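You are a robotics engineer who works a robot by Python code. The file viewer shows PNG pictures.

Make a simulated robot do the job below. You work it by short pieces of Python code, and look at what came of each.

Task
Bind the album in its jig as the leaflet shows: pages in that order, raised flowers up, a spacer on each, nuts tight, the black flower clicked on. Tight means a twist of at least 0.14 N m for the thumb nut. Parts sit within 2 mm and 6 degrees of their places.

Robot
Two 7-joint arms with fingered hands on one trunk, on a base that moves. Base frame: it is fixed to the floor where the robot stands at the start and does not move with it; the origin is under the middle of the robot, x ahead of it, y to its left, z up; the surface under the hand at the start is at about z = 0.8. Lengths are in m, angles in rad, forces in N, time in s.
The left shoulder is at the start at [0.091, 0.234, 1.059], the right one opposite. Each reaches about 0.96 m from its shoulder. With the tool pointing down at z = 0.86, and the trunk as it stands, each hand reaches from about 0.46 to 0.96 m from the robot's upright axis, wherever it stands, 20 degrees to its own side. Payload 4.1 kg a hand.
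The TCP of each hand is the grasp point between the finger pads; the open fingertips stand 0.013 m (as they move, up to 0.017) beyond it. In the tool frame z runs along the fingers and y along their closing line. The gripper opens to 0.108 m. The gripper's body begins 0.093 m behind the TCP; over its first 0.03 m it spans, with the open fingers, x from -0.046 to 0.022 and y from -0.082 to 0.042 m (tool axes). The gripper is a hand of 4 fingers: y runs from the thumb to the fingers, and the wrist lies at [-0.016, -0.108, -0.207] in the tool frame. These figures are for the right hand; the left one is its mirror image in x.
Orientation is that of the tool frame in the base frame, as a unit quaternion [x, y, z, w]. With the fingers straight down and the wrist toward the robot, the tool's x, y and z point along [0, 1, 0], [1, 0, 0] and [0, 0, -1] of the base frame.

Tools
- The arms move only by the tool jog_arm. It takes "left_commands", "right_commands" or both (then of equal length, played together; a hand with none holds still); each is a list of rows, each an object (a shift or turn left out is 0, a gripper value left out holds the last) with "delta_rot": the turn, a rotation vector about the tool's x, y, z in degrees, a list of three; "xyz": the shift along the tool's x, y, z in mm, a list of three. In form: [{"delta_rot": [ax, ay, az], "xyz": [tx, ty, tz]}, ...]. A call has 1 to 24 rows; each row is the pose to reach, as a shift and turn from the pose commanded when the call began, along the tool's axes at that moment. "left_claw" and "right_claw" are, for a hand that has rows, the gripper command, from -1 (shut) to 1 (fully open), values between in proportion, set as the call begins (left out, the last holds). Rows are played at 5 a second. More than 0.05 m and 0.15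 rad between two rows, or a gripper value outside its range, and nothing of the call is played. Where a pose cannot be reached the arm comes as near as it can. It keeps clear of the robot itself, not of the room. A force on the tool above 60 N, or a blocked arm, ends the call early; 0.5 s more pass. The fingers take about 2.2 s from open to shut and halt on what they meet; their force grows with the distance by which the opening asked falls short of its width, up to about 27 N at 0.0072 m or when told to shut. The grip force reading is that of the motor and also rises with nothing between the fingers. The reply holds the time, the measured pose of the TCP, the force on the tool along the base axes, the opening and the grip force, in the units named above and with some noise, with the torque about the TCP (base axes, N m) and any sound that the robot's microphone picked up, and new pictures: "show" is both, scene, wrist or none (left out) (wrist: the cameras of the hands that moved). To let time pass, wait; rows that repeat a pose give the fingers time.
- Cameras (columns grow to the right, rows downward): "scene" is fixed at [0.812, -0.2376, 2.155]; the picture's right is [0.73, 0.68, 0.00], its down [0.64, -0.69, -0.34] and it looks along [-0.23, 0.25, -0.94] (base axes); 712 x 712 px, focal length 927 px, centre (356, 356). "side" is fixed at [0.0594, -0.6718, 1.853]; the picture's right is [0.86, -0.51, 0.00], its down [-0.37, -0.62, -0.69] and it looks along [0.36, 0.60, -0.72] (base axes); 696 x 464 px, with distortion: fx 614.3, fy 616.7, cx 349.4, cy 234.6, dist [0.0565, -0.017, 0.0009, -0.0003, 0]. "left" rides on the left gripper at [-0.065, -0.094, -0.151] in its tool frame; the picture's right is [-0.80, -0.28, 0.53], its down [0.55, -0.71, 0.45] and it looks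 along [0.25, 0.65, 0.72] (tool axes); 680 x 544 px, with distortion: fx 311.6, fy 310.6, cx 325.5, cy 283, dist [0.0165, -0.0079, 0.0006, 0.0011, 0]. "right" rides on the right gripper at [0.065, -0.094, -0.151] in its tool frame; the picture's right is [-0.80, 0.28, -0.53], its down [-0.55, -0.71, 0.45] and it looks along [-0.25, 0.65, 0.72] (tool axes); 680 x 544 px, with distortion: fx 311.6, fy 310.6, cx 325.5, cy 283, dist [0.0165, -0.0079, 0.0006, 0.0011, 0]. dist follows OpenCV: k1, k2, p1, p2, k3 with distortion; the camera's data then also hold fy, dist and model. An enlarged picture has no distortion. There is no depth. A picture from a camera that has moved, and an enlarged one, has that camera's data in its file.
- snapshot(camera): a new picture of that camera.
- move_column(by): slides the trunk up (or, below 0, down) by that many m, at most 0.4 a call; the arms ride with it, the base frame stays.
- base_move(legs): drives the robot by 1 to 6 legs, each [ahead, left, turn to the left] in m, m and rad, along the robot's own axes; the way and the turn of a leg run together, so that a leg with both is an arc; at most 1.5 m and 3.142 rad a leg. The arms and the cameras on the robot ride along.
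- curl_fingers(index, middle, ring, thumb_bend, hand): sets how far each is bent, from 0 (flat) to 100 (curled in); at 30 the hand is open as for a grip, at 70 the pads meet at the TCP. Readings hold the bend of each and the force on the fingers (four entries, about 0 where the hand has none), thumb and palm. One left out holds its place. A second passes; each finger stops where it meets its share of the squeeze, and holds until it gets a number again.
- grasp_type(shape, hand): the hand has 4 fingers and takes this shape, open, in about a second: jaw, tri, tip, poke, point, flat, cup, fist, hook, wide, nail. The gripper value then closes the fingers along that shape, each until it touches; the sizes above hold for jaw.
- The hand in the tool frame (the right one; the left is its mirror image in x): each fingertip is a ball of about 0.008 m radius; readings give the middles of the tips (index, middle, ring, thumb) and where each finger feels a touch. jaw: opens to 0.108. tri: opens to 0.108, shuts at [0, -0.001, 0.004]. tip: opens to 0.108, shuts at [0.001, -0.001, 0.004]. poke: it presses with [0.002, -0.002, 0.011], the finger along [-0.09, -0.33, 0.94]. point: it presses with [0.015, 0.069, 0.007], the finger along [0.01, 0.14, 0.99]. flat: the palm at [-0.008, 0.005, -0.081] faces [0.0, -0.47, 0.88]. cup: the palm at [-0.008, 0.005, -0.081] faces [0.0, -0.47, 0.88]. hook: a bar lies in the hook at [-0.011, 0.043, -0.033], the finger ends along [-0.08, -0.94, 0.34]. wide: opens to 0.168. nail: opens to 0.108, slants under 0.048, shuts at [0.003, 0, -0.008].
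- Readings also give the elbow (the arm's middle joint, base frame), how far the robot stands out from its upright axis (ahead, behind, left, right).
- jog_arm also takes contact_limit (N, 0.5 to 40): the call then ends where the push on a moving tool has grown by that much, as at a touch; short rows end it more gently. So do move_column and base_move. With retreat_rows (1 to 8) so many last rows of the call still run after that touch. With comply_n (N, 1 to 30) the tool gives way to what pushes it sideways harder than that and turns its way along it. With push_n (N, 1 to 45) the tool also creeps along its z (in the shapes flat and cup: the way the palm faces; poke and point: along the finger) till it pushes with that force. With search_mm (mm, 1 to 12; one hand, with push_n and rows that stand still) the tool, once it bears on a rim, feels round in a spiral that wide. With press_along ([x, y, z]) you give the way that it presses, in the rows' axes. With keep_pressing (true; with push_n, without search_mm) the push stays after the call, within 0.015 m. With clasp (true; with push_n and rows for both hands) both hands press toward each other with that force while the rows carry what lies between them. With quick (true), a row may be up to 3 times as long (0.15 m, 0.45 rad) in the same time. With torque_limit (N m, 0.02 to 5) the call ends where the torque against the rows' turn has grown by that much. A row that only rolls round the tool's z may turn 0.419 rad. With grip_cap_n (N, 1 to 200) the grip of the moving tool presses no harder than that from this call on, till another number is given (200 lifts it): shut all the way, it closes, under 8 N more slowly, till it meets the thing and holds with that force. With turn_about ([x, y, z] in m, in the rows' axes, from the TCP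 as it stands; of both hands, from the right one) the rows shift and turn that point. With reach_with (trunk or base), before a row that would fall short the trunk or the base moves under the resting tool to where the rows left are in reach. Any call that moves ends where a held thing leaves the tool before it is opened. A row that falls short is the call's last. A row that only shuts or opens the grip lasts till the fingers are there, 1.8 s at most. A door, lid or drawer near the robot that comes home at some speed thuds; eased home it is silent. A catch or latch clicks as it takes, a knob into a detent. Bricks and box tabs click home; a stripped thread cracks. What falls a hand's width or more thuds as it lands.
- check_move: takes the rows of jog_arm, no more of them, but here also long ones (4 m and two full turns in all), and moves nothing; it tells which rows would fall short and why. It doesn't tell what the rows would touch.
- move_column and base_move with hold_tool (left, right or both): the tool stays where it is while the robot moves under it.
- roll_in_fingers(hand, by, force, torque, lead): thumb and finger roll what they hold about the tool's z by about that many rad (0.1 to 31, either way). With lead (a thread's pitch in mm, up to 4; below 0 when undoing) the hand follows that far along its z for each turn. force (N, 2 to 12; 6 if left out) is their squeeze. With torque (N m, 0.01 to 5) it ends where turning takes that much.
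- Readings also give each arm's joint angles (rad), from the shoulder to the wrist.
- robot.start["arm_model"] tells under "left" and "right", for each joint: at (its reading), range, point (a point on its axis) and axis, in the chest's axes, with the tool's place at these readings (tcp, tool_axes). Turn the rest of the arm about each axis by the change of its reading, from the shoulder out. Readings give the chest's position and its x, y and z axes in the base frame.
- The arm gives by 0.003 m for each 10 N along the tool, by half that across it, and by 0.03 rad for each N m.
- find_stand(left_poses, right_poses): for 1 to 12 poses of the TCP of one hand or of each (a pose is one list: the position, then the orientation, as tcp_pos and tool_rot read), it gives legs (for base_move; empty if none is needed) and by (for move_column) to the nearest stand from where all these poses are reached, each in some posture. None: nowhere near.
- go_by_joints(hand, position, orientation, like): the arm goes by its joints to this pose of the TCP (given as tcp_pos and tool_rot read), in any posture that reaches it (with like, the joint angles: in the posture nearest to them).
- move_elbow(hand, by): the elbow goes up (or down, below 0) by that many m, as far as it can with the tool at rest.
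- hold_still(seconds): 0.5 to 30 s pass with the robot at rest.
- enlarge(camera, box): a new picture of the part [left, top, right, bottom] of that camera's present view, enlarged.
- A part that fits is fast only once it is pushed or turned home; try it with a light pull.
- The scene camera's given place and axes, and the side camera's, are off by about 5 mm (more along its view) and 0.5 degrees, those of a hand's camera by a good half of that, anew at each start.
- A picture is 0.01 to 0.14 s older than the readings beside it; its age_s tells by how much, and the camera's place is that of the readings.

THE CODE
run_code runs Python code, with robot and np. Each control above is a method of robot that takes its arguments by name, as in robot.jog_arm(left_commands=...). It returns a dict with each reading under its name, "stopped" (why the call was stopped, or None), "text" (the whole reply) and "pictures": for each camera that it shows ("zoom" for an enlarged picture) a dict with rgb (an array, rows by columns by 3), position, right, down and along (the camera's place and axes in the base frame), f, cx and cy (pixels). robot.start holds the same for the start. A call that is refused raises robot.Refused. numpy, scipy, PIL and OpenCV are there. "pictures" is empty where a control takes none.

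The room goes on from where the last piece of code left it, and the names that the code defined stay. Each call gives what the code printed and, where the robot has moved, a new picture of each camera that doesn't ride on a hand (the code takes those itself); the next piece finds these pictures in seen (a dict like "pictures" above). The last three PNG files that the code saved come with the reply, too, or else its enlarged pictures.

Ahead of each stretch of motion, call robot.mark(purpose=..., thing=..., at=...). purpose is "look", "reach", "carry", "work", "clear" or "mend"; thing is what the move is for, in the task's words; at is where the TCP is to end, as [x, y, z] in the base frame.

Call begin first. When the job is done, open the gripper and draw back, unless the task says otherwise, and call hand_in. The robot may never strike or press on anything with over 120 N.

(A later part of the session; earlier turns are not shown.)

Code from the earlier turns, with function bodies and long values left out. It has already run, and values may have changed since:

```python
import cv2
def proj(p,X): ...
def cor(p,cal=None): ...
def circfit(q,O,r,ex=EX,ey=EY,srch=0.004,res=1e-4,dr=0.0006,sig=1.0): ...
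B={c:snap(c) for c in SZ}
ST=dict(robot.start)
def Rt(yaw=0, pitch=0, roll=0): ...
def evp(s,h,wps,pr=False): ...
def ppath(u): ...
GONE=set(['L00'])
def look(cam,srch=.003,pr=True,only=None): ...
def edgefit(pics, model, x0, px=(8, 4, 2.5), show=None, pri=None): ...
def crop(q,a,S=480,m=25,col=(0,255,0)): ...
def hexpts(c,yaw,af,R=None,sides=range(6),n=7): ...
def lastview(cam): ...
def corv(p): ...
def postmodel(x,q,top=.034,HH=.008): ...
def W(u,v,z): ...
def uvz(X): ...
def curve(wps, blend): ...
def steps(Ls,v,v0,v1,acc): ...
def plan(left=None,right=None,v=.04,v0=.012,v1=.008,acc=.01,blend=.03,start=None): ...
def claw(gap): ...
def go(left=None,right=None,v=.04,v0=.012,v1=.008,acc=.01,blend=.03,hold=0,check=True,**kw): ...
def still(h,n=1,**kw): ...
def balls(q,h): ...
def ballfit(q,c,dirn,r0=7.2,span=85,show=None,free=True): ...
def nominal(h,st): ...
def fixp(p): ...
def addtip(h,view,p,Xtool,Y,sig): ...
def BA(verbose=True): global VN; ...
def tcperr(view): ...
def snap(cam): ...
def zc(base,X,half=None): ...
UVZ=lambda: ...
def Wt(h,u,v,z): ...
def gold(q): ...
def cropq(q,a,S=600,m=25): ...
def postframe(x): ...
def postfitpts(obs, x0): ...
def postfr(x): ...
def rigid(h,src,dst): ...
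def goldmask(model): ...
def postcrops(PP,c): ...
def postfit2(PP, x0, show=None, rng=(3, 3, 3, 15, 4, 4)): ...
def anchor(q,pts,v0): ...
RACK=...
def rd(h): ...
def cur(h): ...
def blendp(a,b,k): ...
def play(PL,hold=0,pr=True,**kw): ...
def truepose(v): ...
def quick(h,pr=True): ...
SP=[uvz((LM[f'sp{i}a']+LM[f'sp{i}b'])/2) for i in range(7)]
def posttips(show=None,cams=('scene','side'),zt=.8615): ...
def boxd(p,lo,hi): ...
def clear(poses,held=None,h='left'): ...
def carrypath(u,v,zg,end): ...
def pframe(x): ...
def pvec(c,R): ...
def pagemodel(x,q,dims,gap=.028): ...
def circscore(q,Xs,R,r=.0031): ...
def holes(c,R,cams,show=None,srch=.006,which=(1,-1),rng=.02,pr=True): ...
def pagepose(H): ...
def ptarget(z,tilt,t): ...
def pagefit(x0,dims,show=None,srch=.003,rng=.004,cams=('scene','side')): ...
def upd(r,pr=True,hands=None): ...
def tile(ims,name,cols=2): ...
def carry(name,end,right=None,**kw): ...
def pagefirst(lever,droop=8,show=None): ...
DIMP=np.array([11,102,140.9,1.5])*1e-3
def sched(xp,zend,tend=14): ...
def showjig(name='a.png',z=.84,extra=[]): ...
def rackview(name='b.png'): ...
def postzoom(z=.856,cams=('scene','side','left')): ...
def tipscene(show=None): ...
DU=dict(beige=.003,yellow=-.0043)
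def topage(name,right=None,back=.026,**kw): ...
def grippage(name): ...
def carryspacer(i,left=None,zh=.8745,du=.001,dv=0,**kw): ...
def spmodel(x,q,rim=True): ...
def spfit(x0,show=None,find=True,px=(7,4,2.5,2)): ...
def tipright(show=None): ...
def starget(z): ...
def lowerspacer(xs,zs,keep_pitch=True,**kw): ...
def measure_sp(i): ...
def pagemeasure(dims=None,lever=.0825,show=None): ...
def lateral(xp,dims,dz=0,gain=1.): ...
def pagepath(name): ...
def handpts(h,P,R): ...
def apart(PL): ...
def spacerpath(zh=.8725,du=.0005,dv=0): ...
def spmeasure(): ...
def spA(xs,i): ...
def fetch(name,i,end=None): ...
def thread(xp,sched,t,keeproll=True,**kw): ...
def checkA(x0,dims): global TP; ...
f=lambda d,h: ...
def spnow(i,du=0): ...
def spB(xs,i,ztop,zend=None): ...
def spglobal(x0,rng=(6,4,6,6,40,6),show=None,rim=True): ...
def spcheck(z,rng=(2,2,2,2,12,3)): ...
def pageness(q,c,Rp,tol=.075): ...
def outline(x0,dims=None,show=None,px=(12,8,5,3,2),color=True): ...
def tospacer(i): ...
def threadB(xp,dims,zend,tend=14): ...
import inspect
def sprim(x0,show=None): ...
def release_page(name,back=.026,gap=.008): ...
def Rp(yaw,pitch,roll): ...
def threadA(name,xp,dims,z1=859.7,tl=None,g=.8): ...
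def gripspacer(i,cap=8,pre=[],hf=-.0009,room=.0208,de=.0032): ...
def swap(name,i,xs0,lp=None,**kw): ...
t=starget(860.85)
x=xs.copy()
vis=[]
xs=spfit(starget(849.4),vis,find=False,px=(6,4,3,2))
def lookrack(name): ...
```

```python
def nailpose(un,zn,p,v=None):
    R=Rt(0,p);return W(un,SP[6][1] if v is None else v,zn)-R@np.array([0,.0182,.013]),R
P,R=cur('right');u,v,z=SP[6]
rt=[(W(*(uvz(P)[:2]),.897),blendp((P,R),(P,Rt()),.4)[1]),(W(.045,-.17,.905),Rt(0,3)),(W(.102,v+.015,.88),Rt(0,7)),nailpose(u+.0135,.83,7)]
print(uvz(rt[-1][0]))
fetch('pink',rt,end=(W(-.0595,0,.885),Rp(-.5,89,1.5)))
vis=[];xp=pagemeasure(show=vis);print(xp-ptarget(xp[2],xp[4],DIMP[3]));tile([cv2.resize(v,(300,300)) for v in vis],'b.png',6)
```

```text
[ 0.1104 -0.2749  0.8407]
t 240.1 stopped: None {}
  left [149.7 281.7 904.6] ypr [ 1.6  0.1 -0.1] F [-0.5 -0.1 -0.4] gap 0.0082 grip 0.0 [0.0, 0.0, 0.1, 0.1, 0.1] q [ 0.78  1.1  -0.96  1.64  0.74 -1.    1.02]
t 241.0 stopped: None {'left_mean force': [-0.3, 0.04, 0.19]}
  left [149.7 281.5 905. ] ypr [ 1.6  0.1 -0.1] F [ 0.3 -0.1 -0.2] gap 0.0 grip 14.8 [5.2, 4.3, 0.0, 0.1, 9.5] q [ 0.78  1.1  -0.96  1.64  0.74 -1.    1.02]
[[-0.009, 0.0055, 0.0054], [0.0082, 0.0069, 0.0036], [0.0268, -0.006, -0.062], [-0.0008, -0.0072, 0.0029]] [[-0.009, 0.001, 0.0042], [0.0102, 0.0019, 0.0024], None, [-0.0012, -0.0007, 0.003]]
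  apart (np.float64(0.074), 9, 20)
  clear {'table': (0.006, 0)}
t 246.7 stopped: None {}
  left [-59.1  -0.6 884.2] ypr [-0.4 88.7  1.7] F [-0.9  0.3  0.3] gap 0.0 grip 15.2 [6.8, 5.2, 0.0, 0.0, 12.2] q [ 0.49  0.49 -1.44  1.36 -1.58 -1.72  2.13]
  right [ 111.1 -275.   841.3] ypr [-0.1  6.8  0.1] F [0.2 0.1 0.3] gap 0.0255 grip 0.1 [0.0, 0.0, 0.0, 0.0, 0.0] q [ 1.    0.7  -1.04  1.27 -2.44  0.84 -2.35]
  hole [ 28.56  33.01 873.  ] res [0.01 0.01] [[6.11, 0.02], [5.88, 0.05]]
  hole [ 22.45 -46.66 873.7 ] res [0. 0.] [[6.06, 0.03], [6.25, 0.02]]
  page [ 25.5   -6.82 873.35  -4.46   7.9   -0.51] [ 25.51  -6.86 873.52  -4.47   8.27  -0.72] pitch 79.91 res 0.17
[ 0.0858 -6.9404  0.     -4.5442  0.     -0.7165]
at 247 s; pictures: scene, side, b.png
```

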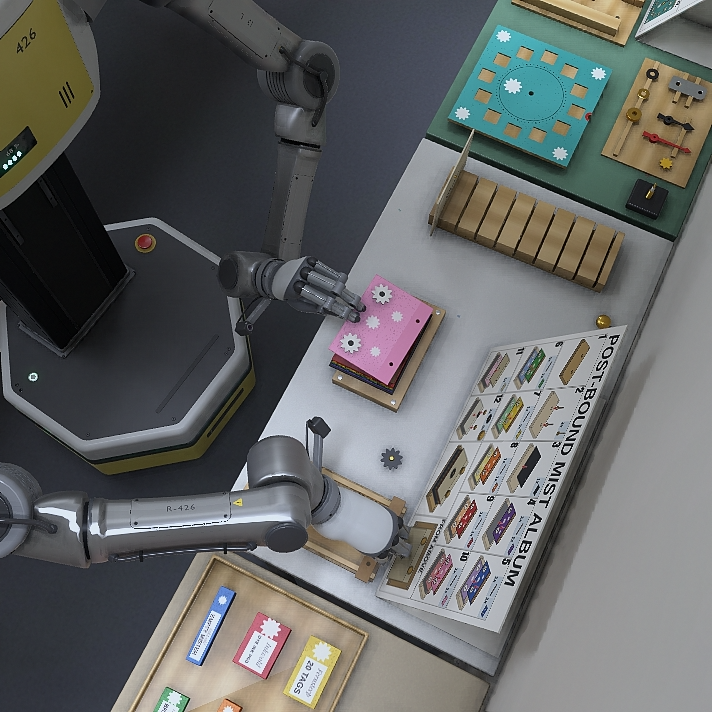

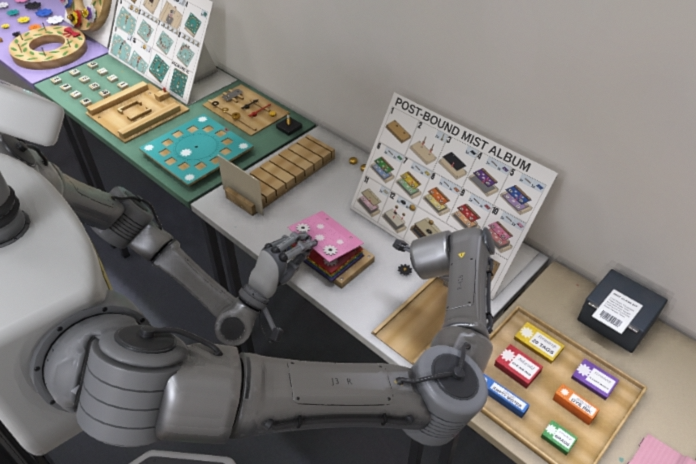

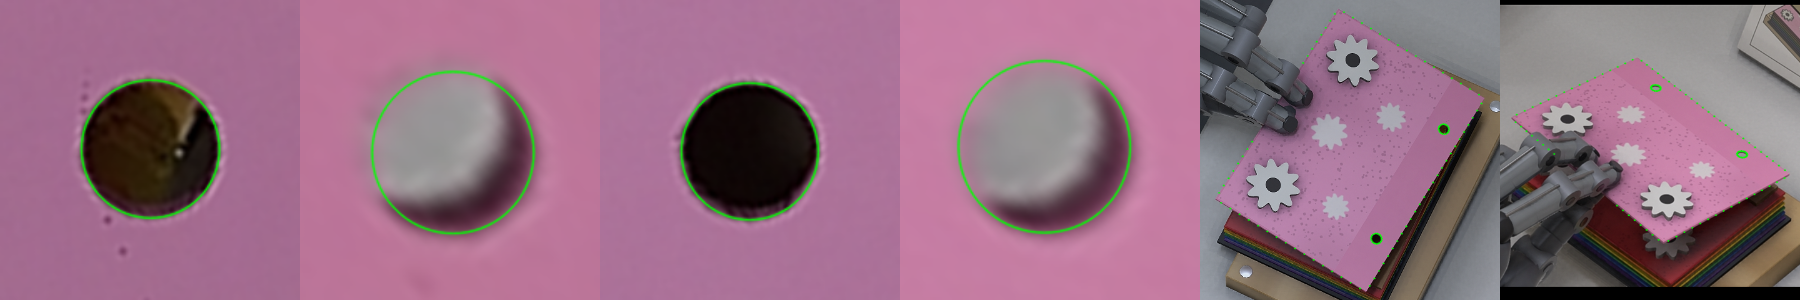

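```python
xp=threadA('pink page',xp,DIMP,tl=11.)
```

```text
off [ 0.09 -6.94  0.   -4.54  0.   -0.72] 14.57526013101848
t 247.6 stopped: None {}
  left [-59.5   0.7 881.6] ypr [ 4.  86.2  1.7] F [ 0.1 -0.4 -0.4] gap 0.0 grip 15.4 [6.7, 5.2, 0.1, 0.0, 12.1] q [ 0.47  0.46 -1.41  1.37 -1.55 -1.73  2.06]
  outline [ 25.37   0.96 868.35   0.05  10.7   -0.93] 0.09
  off [-0.09  0.88  0.   -0.02  0.   -0.93]
t 248.9 stopped: None {}
  left [-59.9  -0.2 874. ] ypr [ 4.  86.3  1.7] F [-0.2  0.3 -0.4] gap 0.0 grip 15.2 [6.7, 5.2, 0.1, 0.0, 12.0] q [ 0.46  0.44 -1.41  1.34 -1.55 -1.73  2.08]
  tip L [ 25.35  40.1  862.5 ] 2.98 0.02  tip R [ 25.61 -39.94 862.5 ] 3.0 0.02
  outline [ 26.22  -0.32 860.09   0.02  10.58  -0.88] 0.12
  off target [ 0.76 -0.41  0.39 -0.06  0.   -0.88]
at 249 s; pictures: scene, side, b.png
```

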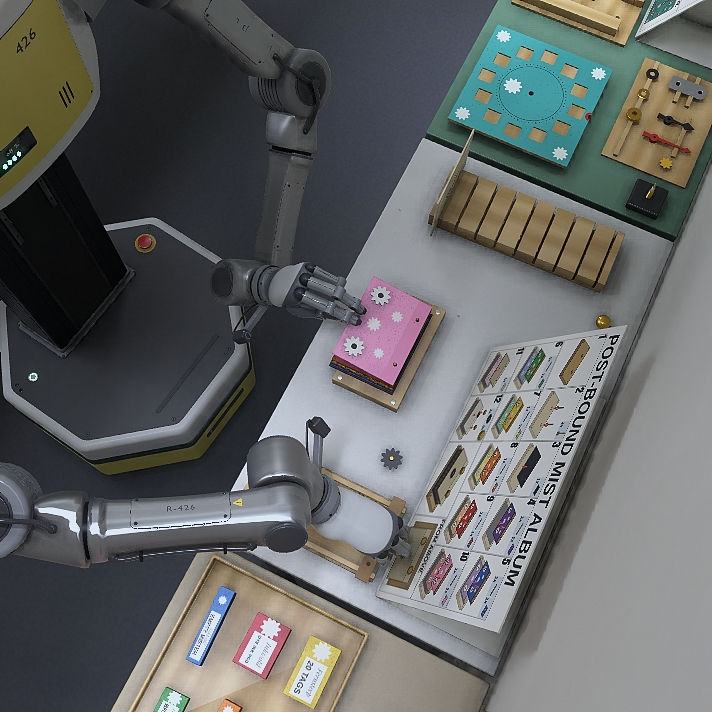

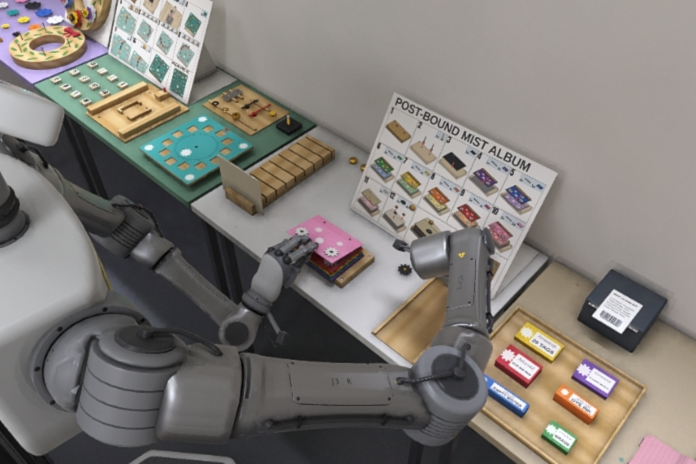

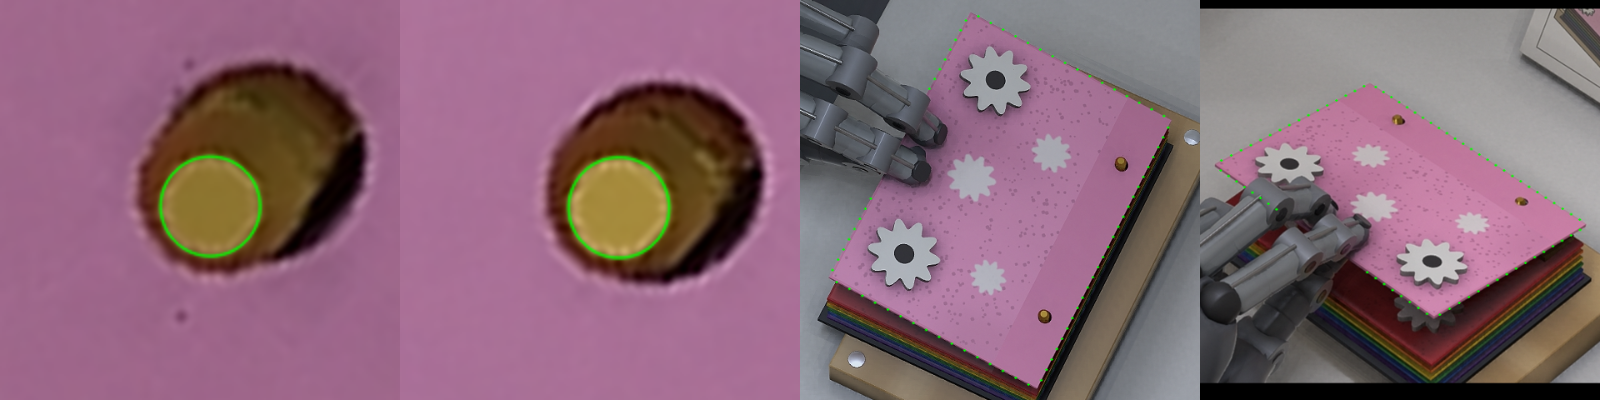

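```python
x=xp.copy();x[1]+=.1
r=thread(x,[(859.7,10.7),(858.3,11.4),(856.8,12.2),(855.4,12.9),(854.2,13.5)],DIMP[3],contact_limit=3)
showjig(z=.854);xp2=outline(ptarget(854.2,13.5,DIMP[3]),DIMP);print(xp2-ptarget(854.2,13.5,DIMP[3]),ST.get('left_touch'));TP=tipscene()
```

```text
t 250.4 stopped: None {}
  left [-57.7  -1.4 873.1] ypr [ 4.1 83.3  2.1] F [-0.1  0.1 -0.3] gap 0.0 grip 15.4 [6.5, 5.1, 0.0, 0.0, 11.7] q [ 0.46  0.46 -1.4   1.38 -1.52 -1.7   2.05]
  outline [ 25.56   0.93 853.6    0.74  13.76  -0.55] 0.17
[ 0.0698  0.8514 -0.6034  0.664   0.261  -0.5506] [[-0.0098, 0.0012, 0.0045], [0.0096, 0.0009, 0.003], None, [-0.0005, 0.0006, 0.0033]]
  tip L [ 25.14  40.45 862.5 ] 2.97 0.02  tip R [ 25.76 -39.58 862.5 ] 2.99 0.02
at 250 s; pictures: scene, side, a.png
```

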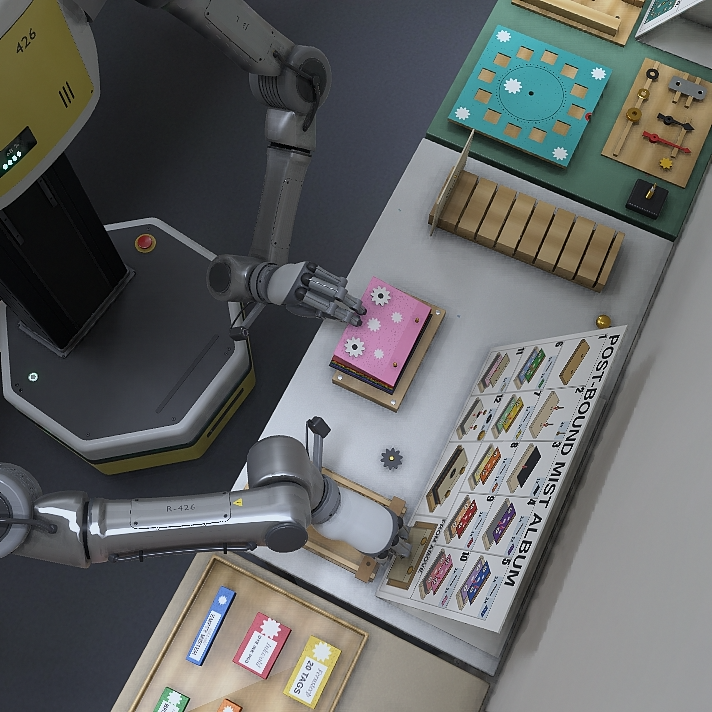

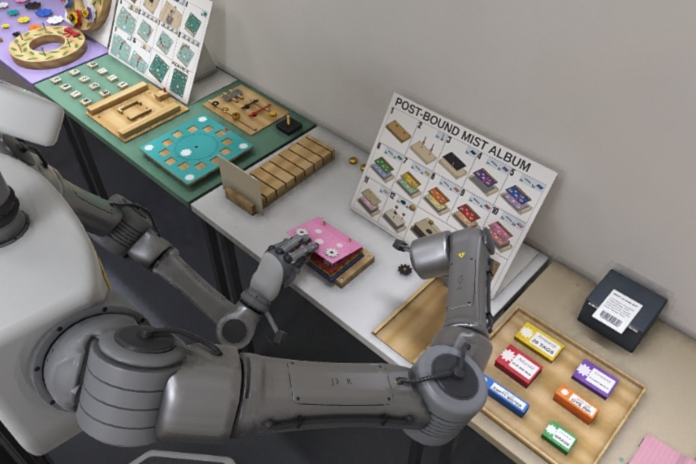

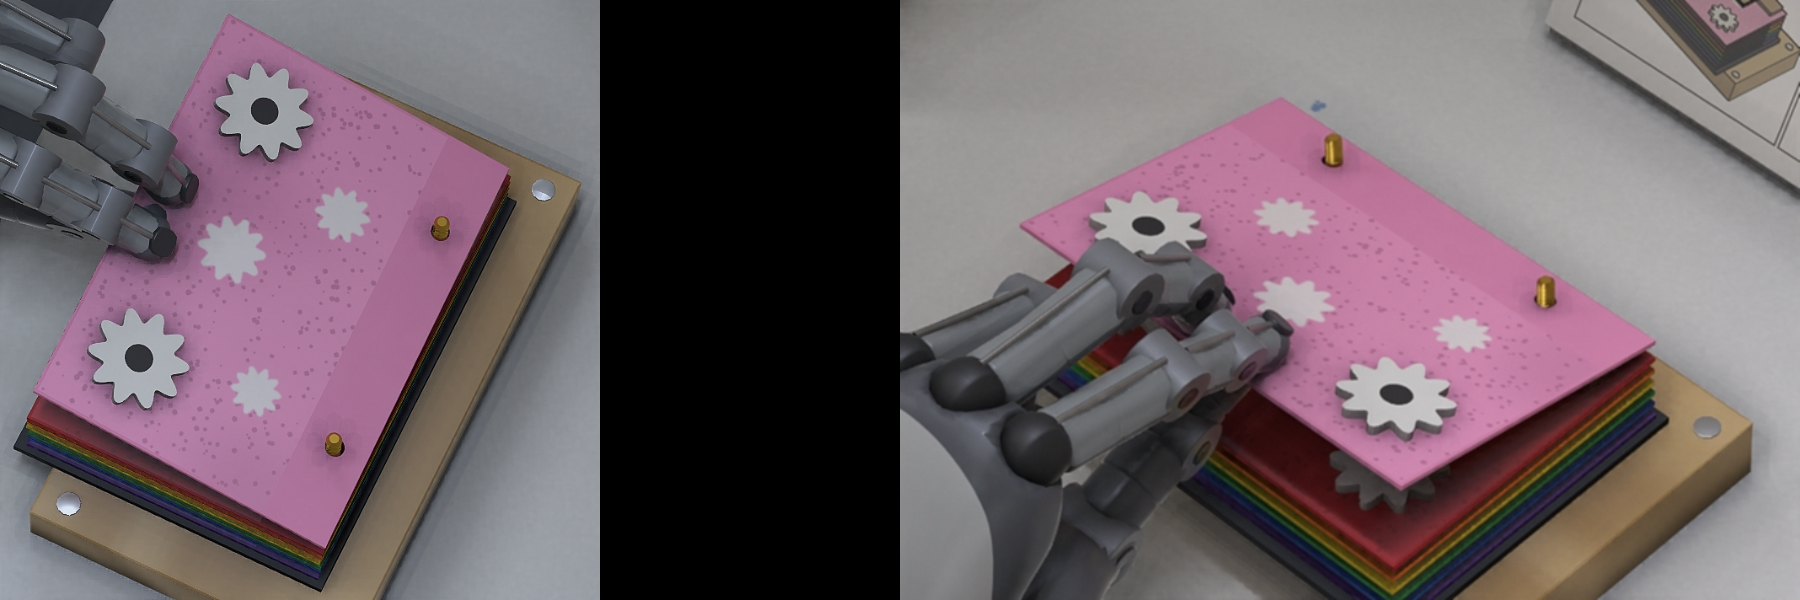

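```python
release_page('pink page')
vis=[];x=outline(ptarget(850.7,0,DIMP[3]),DIMP,vis,px=(4,3,2),color=False)
showjig(z=.85)
PT=tipscene()
print(uvz(cur('right')[0])*1e3);v_=quick('right');print(uvz(cur('right')[0])*1e3,uvz(truepose(v_)[0])*1e3)
u,v,z=SP[6]
tile([zc(B['right'],W(u+.02,v,z+.03),110)['rgb'],cv2.resize(zc(B['scene'],W(u+.03,v,z+.04),60)['rgb'],(544,544))],'b.png',2)
```

```text
t 251.5 stopped: None {'left_mean force': [0.08, -0.06, 0.02]}
  left [-57.7  -1.6 873.1] ypr [ 3.9 83.3  2.2] F [ 0.2  0.5 -0.2] gap 0.0068 grip 0.0 [0.1, 0.0, 0.0, 0.0, 0.1] q [ 0.46  0.46 -1.4   1.38 -1.52 -1.7   2.05]
t 252.8 stopped: None {}
  left [-84.8  -0.9 874.4] ypr [ 3.9 83.3  2.1] F [ 0.2  0.4 -0.2] gap 0.006 grip 0.0 [0.0, 0.0, 0.0, 0.1, 0.1] q [ 0.42  0.46 -1.42  1.44 -1.55 -1.73  2.01]
  outline [ 25.42   0.61 850.23   0.14   0.64  -0.06] 0.14
  tip L [ 25.15  40.12 862.5 ] 3.0 0.01  tip R [ 25.41 -39.9  862.5 ] 2.98 0.02
[ 110.7163 -274.9267  840.9141]
right51 ['sp6a']
  true-read [-0.45  0.13 -0.35]
  true-est [-0.08 -0.05 -0.01]
[ 110.7163 -274.9267  840.9141] [ 110.6404 -274.9752  840.9078]
at 253 s; pictures: scene, side, a.png, b.png
```

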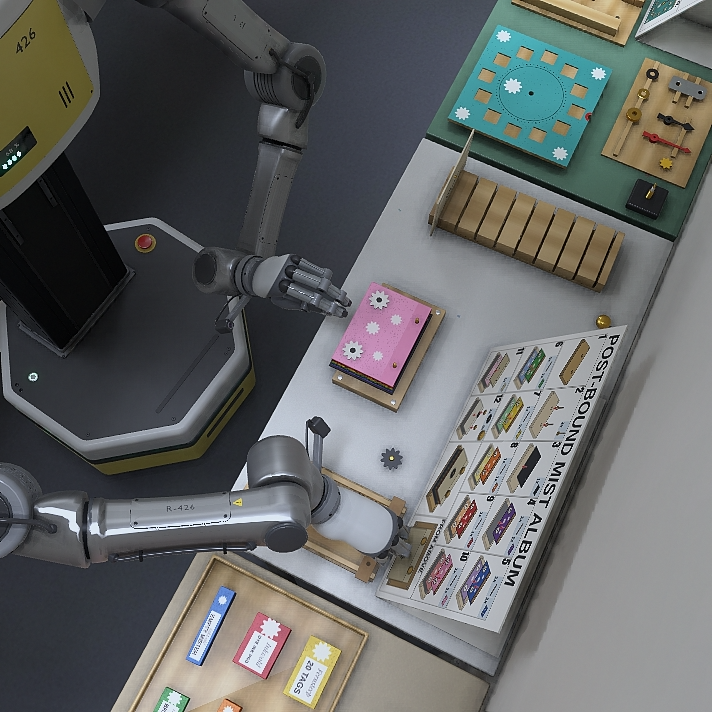

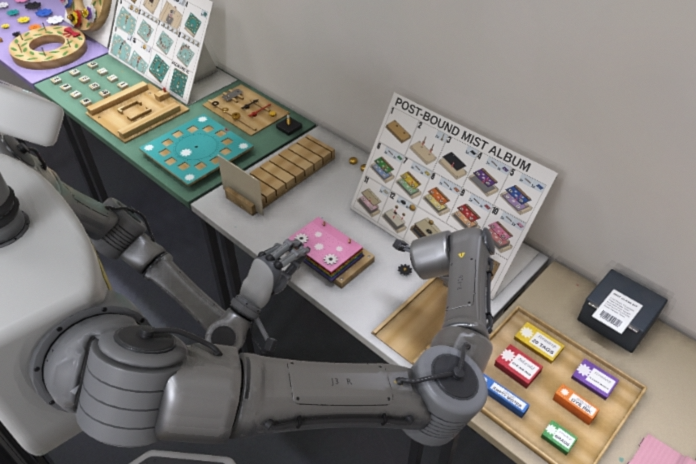

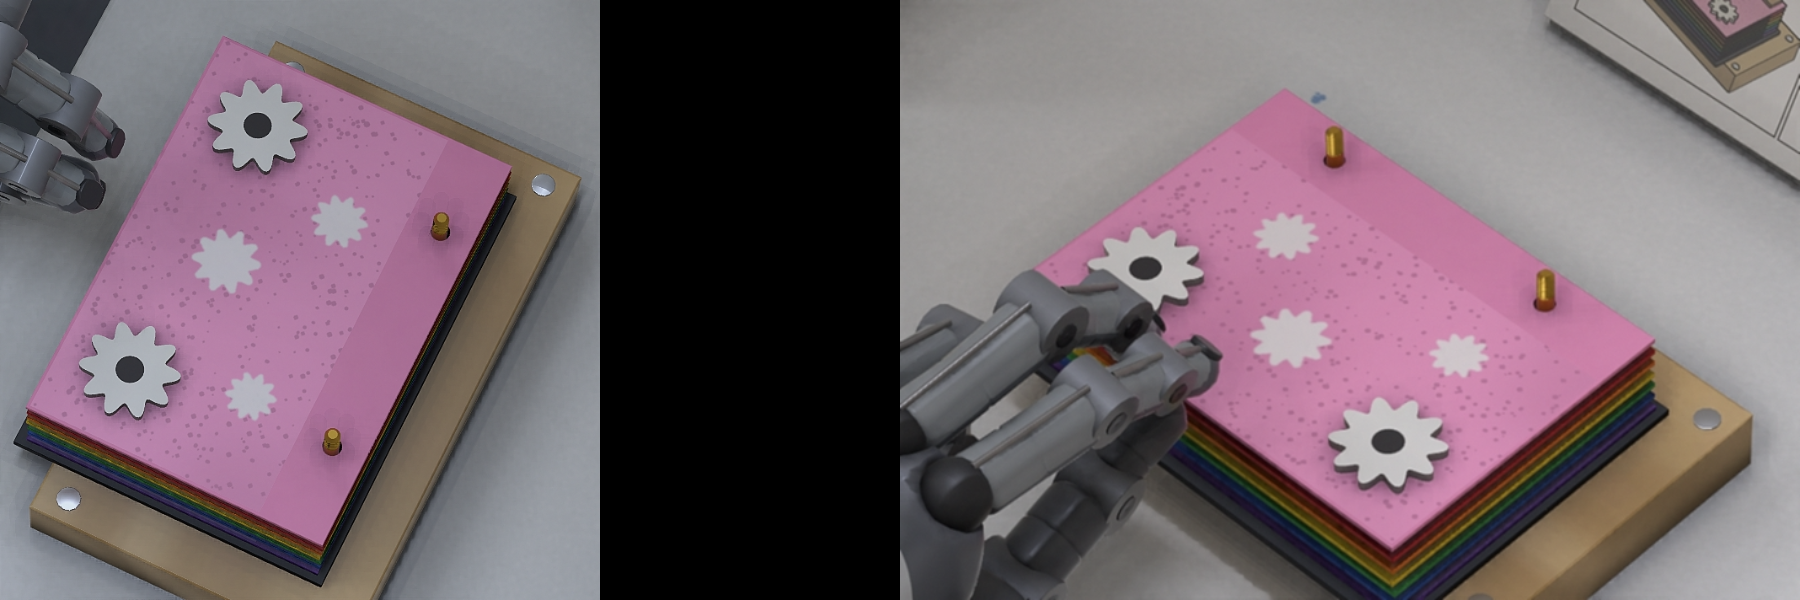

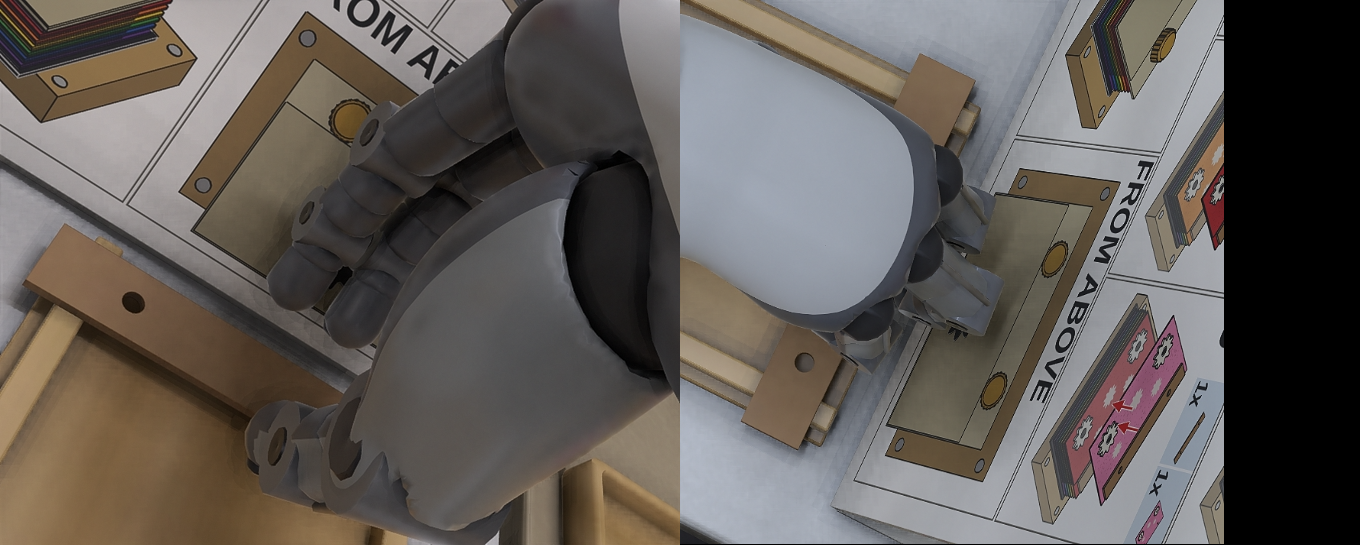

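```python
u,v,z=SP[6];D=.013;GONE.update({'sp6a','sp6b'})
f=lambda d,h,p:nailpose(u+.010+d-.0007,z+h+.004-.013,p)
wp=[f(.004,.018,7),f(.0038,.012,7),f(.0035,.007,7),f(0,.0064,6),f(-.004,.0064,4),f(-.008,.0064,2),f(-D+.0013,.0064,.3),f(-D+.0045,.005,0),f(-D+.006,.0022,0),f(-D+.006,-.0007,0)]
robot.mark(purpose='reach',thing='spacer 7',at=wp[-1][0].tolist())
r=play({'right':wp},contact_limit=4);assert not r['stopped']
print('  touch',ST.get('right_touch'))
r=still('right',1,right_claw=-1,grip_cap_n=8);print('  after',ST['right_fingertips'],ST.get('right_touch'))
quick('right');vis=[]
xs0=spglobal(np.array([(u-D-.003)*1e3,-274.7,815,-1,0,0.]),(4,3,1.5,6,3,2),show=vis,rim=False)
tile(vis+[cv2.resize(zc(B['right'],W(u-D,v+.01,z),75)['rgb'],(600,480))],'b.png',3)
```

```text
t 255.3 stopped: None {}
  right [ 100.8 -275.8  818.1] ypr [ 0.   0.1 -0.1] F [1.1 0.7 0.3] gap 0.0258 grip 0.0 [0.0, 0.0, 0.0, 0.0, 0.0] q [ 1.02  0.66 -1.07  1.17 -2.31  0.87 -2.46]
  touch None
t 256.6 stopped: None {'right_mean force': [-0.15, -0.18, 0.36]}
  right [ 100.7 -275.6  818.4] ypr [ 0.   0.2 -0. ] F [-0.3  0.4  0.7] gap 0.017 grip 7.8 [3.4, 3.3, 0.0, 0.1, 6.6] q [ 1.02  0.66 -1.07  1.17 -2.31  0.87 -2.46]
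  after [[0.0088, 0.0149, 0.0037], [-0.0099, 0.014, 0.0039], [-0.0271, -0.0067, -0.0642], [-0.0003, -0.0172, 0.0029]] [[0.0089, 0.0092, 0.0039], [-0.0087, 0.0088, 0.004], None, [0.0002, -0.0109, 0.0044]]
right52 []
Traceback (most recent call last):
  File "code120", line 8, in <module>
    quick('right');vis=[]
    ~~~~~^^^^^^^^^
  File "code35", line 36, in quick
    v=_quick(h,pr);n=sum(o[1]==v for o in OBS)
  File "code25", line 10, in quick
    v=look(cam,only='s',pr=pr);ob=[o for o in OBS if o[1]==v];P,R=VIEW[v][1:]
                                                                  ~~~~^^^
KeyError: 'right52'
at 257 s; pictures: scene, side
```

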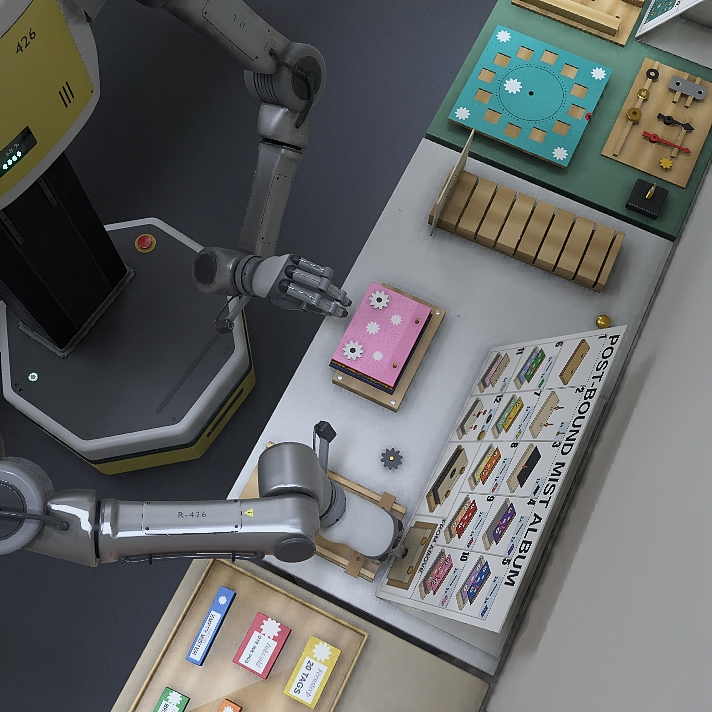

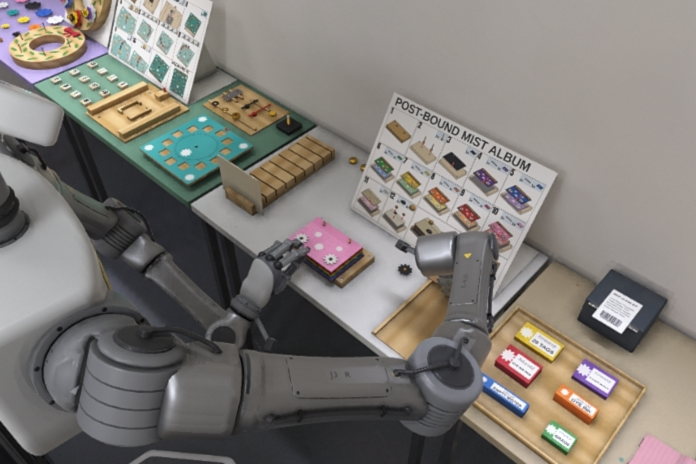

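```python
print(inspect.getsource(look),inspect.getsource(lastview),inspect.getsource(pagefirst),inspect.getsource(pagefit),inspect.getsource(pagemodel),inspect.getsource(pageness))
B['right']=snap('right');vis=[]
_corv=corv;corv=cor
xs0=spglobal(np.array([(u-D-.003)*1e3,-274.7,815,-1,0,0.]),(4,3,1.5,6,3,2),show=vis,rim=False)
corv=_corv
tile(vis+[cv2.resize(zc(B['right'],W(u-D,v+.01,z),75)['rgb'],(600,480))],'b.png',3)
print([np.round(uvz(p[0]),3) for p in pagepath('beige')])
```

```text
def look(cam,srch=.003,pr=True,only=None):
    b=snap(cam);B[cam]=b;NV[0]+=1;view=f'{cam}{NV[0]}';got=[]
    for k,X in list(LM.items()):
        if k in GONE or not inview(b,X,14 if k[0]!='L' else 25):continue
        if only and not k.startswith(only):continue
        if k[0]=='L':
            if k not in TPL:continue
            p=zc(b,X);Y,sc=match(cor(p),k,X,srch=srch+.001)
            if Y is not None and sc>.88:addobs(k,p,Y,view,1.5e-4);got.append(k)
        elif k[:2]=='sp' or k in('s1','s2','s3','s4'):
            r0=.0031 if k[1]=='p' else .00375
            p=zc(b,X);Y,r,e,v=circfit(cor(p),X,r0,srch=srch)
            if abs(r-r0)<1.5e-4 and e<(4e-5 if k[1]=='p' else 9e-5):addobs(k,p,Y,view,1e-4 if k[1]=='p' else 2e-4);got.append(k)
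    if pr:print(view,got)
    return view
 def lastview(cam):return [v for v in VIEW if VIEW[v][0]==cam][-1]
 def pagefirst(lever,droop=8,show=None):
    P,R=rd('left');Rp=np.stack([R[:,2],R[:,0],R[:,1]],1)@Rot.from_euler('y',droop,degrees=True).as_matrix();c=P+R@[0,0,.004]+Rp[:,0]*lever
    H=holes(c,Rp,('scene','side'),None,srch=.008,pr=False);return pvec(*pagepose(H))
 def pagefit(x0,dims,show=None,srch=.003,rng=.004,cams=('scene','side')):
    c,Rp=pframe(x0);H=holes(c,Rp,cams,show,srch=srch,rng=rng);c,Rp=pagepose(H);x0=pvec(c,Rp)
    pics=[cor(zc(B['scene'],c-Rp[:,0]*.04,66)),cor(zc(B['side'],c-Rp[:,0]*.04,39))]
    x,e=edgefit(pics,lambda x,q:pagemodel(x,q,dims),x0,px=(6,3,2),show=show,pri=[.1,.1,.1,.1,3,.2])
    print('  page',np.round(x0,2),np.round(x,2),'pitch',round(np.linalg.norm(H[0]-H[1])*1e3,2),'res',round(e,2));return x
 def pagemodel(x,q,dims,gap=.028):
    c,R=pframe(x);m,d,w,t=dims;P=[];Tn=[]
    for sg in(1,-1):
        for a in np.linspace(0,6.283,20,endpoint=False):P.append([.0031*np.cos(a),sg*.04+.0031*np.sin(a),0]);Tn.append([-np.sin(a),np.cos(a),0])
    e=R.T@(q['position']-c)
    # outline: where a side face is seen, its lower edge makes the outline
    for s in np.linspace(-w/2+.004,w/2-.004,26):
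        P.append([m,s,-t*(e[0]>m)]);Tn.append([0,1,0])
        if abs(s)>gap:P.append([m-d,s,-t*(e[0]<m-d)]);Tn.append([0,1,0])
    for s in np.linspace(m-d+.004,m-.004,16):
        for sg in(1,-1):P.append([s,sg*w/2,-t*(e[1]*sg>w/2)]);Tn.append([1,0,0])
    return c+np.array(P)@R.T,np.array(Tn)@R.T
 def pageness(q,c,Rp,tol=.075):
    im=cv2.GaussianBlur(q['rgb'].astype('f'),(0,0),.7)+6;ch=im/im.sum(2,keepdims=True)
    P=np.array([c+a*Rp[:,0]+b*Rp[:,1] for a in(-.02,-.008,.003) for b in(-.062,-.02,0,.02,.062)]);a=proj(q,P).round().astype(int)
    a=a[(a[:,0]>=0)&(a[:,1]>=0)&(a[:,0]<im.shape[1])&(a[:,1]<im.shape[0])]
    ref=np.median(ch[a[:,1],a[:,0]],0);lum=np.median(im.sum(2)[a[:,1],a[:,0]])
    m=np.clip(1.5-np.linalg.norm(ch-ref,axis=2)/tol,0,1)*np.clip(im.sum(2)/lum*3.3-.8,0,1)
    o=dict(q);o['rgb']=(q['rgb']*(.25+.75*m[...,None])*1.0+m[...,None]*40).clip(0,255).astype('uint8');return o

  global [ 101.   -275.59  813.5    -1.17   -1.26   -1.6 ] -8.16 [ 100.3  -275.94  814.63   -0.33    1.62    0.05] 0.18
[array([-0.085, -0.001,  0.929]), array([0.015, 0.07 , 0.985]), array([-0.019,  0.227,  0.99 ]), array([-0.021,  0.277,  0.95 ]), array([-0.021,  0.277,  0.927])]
at 257 s; pictures: b.png
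```

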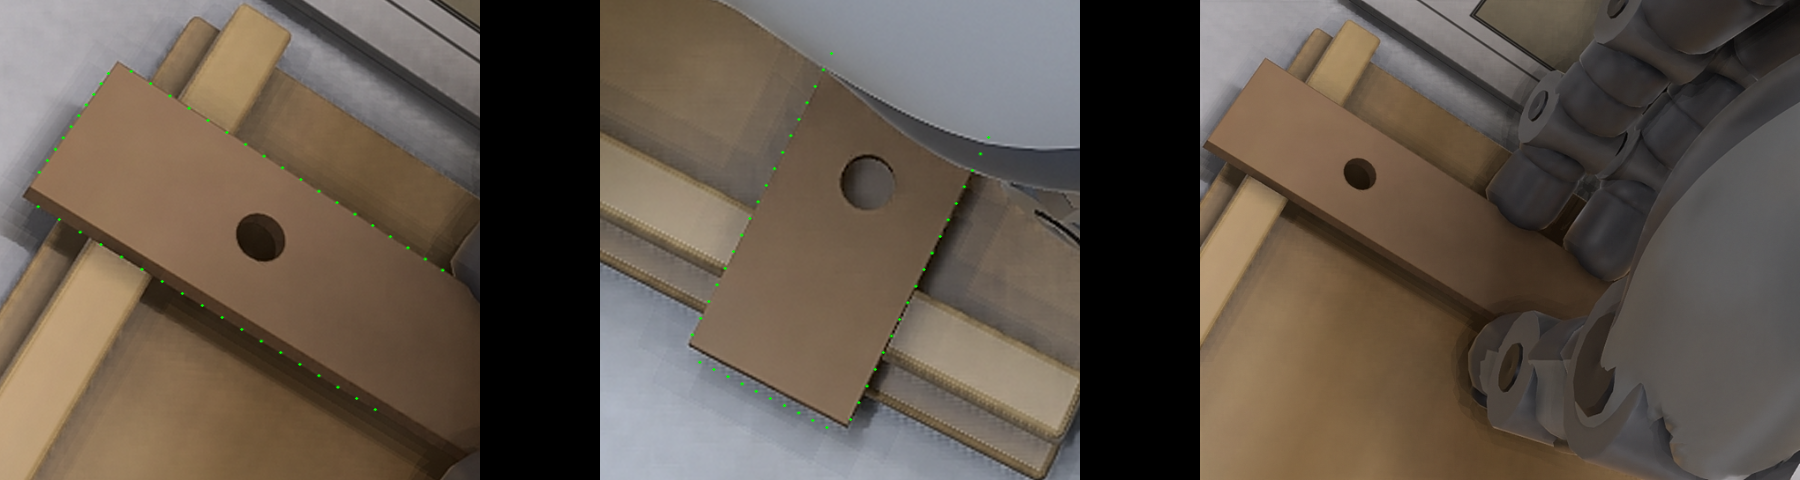

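```python
xs0[1]=-275.4;DU['beige']=.002
lp=pagepath('beige');lp[1]=(W(-.015,.08,.985),Rt(0,42))
xs=swap('beige',6,xs0,lp=lp,gap=.013)
```

```text
apart (np.float64(0.111), 15, 16) {}
t 257.8 stopped: stopped in row 4 (right hand): the held thing left the tool; the commanded pose is now the measured one {'stopped in row 4 (right hand)': 'the held thing left the tool; the commanded pose is now the measured one'}
  left [-83.7  -1.2 903.4] ypr [ 4.  78.7  2.3] F [-1.1  0.4 -0.4] gap 0.0121 grip 0.1 [0.0, 0.1, 0.0, 0.1, 0.1] q [ 0.44  0.51 -1.41  1.61 -1.48 -1.69  1.89]
  right [  97.2 -274.9  837.2] ypr [ 0. -0.  0.] F [ 0.6  0.  -0.2] gap 0.0047 grip 0.0 [0.0, 0.1, 0.0, 0.0, 0.0] q [ 1.02  0.69 -1.05  1.23 -2.31  0.92 -2.45]
Traceback (most recent call last):
  File "code122", line 3, in <module>
    xs=swap('beige',6,xs0,lp=lp,gap=.013)
  File "code112", line 10, in swap
    quick('right',False);vis=[]
    ~~~~~^^^^^^^^^^^^^^^
  File "code35", line 36, in quick
    v=_quick(h,pr);n=sum(o[1]==v for o in OBS)
  File "code25", line 10, in quick
    v=look(cam,only='s',pr=pr);ob=[o for o in OBS if o[1]==v];P,R=VIEW[v][1:]
                                                                  ~~~~^^^
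KeyError: 'right53'
at 258 s; pictures: scene, side
```

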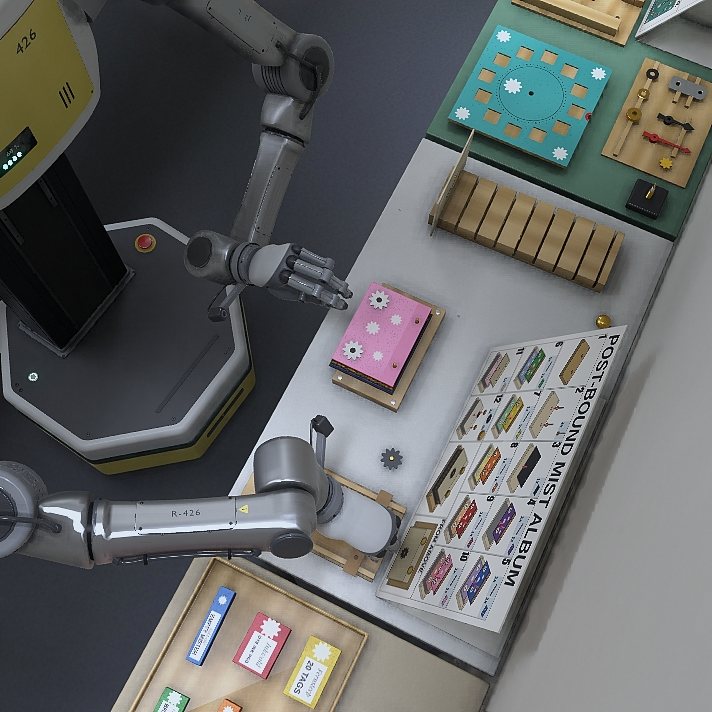

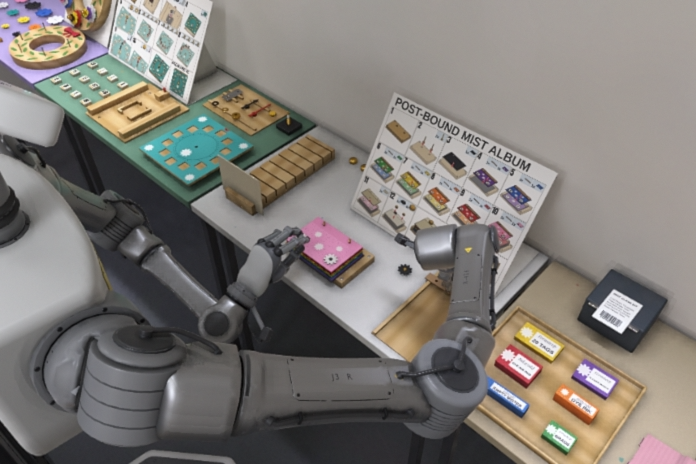

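```python
B['right']=snap('right');vis=[]
corv=cor
xs0=spglobal(np.array([100,-275,815,-1,0,0.]),(7,4,2,6,8,2),show=vis,rim=False)
corv=_corv
tile(vis+[cv2.resize(zc(B['right'],W(.1,-.265,.815),85)['rgb'],(600,480)),cv2.resize(zc(B['scene'],W(.1,-.275,.815),60)['rgb'],(480,480))],'b.png',2)
print(ST['right_fingertips'])
```

```text
global [  96.23 -274.55  814.21    0.52    8.      0.27] -8.33 [  95.97 -274.96  815.48    1.02   11.2     0.45] 0.27
[[0.0107, 0.0113, 0.0059], [-0.0097, 0.0094, 0.0038], [-0.0267, -0.0077, -0.0605], [-0.0007, -0.0133, 0.0041]]
at 258 s; pictures: b.png
```

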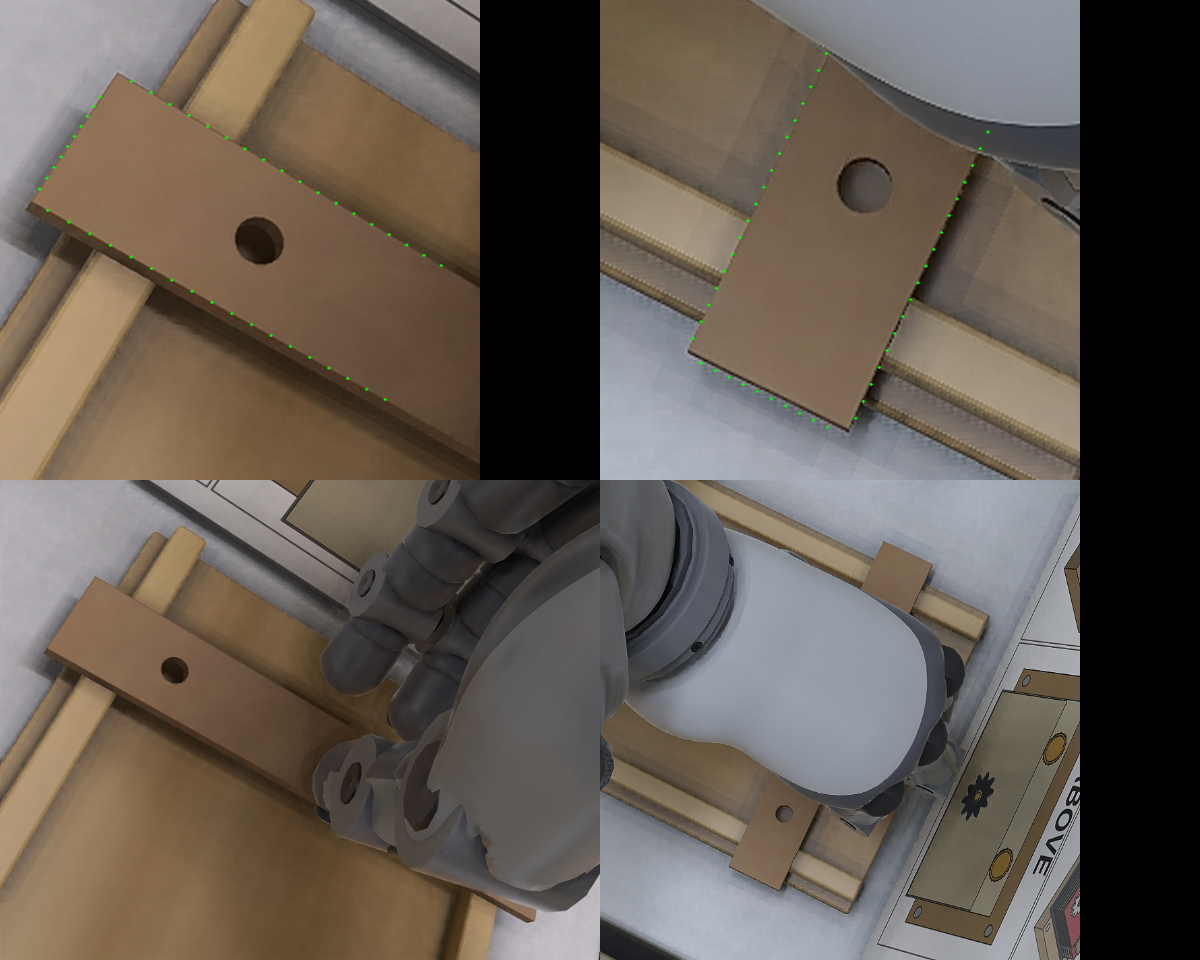

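```python
Yb,r_,e_,_=circfit(cor(zc(B['scene'],W(.0965,-.315,.815))),W(.0965,-.315,.815),.0031,srch=.003)
Ya,r2,e2,_=circfit(cor(zc(B['right'],W(.096,-.235,.815))),W(.096,-.235,.815),.0031,srch=.003)
print(uvz(Ya)*1e3,uvz(Yb)*1e3,r_,r2)
c=uvz((Ya+Yb)/2);d=UVZ()@(Ya-Yb);yw=-np.degrees(np.arctan2(d[0],d[1]));print(c,yw)
R=Rt(yw,2.0);u0=c[0]+.0003;v0=uvz(Yb)[1]+.04
robot.mark(purpose='mend',thing='spacer 7',at=W(u0,v0,.8173).tolist())
r=play({'right':[(W(u0,v0,z_),R) for z_ in(.8355,.833,.830,.827,.823,.8195,.8173)]},right_claw=claw(.029),contact_limit=4);assert not r['stopped']
print('  touch',ST.get('right_touch'))
r=still('right',1,right_claw=-1,grip_cap_n=8);print('  after',ST['right_fingertips'],ST.get('right_touch'))
B['right']=snap('right');vis=[];corv=cor
xs0=spglobal(np.array([u0*1e3,v0*1e3,815,yw,0,0.]),(3,1,1,5,3,1),show=vis,rim=False);corv=_corv
tile(vis+[cv2.resize(zc(B['right'],W(u0,v0+.01,.815),75)['rgb'],(600,480))],'b.png',3)
```

```text
[  94.6703 -234.6498  815.    ] [  96.498  -314.5099  815.    ] 0.0031098126893012025 0.0030307795984642854
[ 0.0956 -0.2746  0.815 ] 1.3110896092095659
t 259.5 stopped: None {}
  right [  96.1 -273.4  818.5] ypr [1.3 2.4 0.2] F [-0.1  0.3  0.8] gap 0.0276 grip 0.0 [0.0, 0.0, 0.0, 0.0, 0.0] q [ 0.99  0.69 -1.06  1.23 -2.35  0.85 -2.44]
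  touch None
t 260.6 stopped: None {'right_mean force': [0.08, -0.04, 0.1]}
  right [  96.1 -273.3  819. ] ypr [1.3 2.4 0.2] F [-0.2  0.5  0.9] gap 0.0158 grip 8.1 [3.4, 1.7, 0.1, 0.1, 5.3] q [ 0.99  0.69 -1.06  1.23 -2.35  0.85 -2.44]
  after [[0.0107, 0.0151, 0.0041], [-0.0087, 0.0172, 0.0039], [-0.0264, -0.0085, -0.0617], [0.0002, -0.0158, 0.0029]] [[0.0087, 0.0108, 0.0051], [-0.0098, 0.0108, 0.0053], None, [-0.0007, -0.0098, 0.0043]]
  global [  95.86 -273.88  814.77    3.24    1.72   -0.08] -7.92 [  95.47 -273.93  815.81    3.67    3.25    0.12] 0.19
at 261 s; pictures: scene, side, b.png
```

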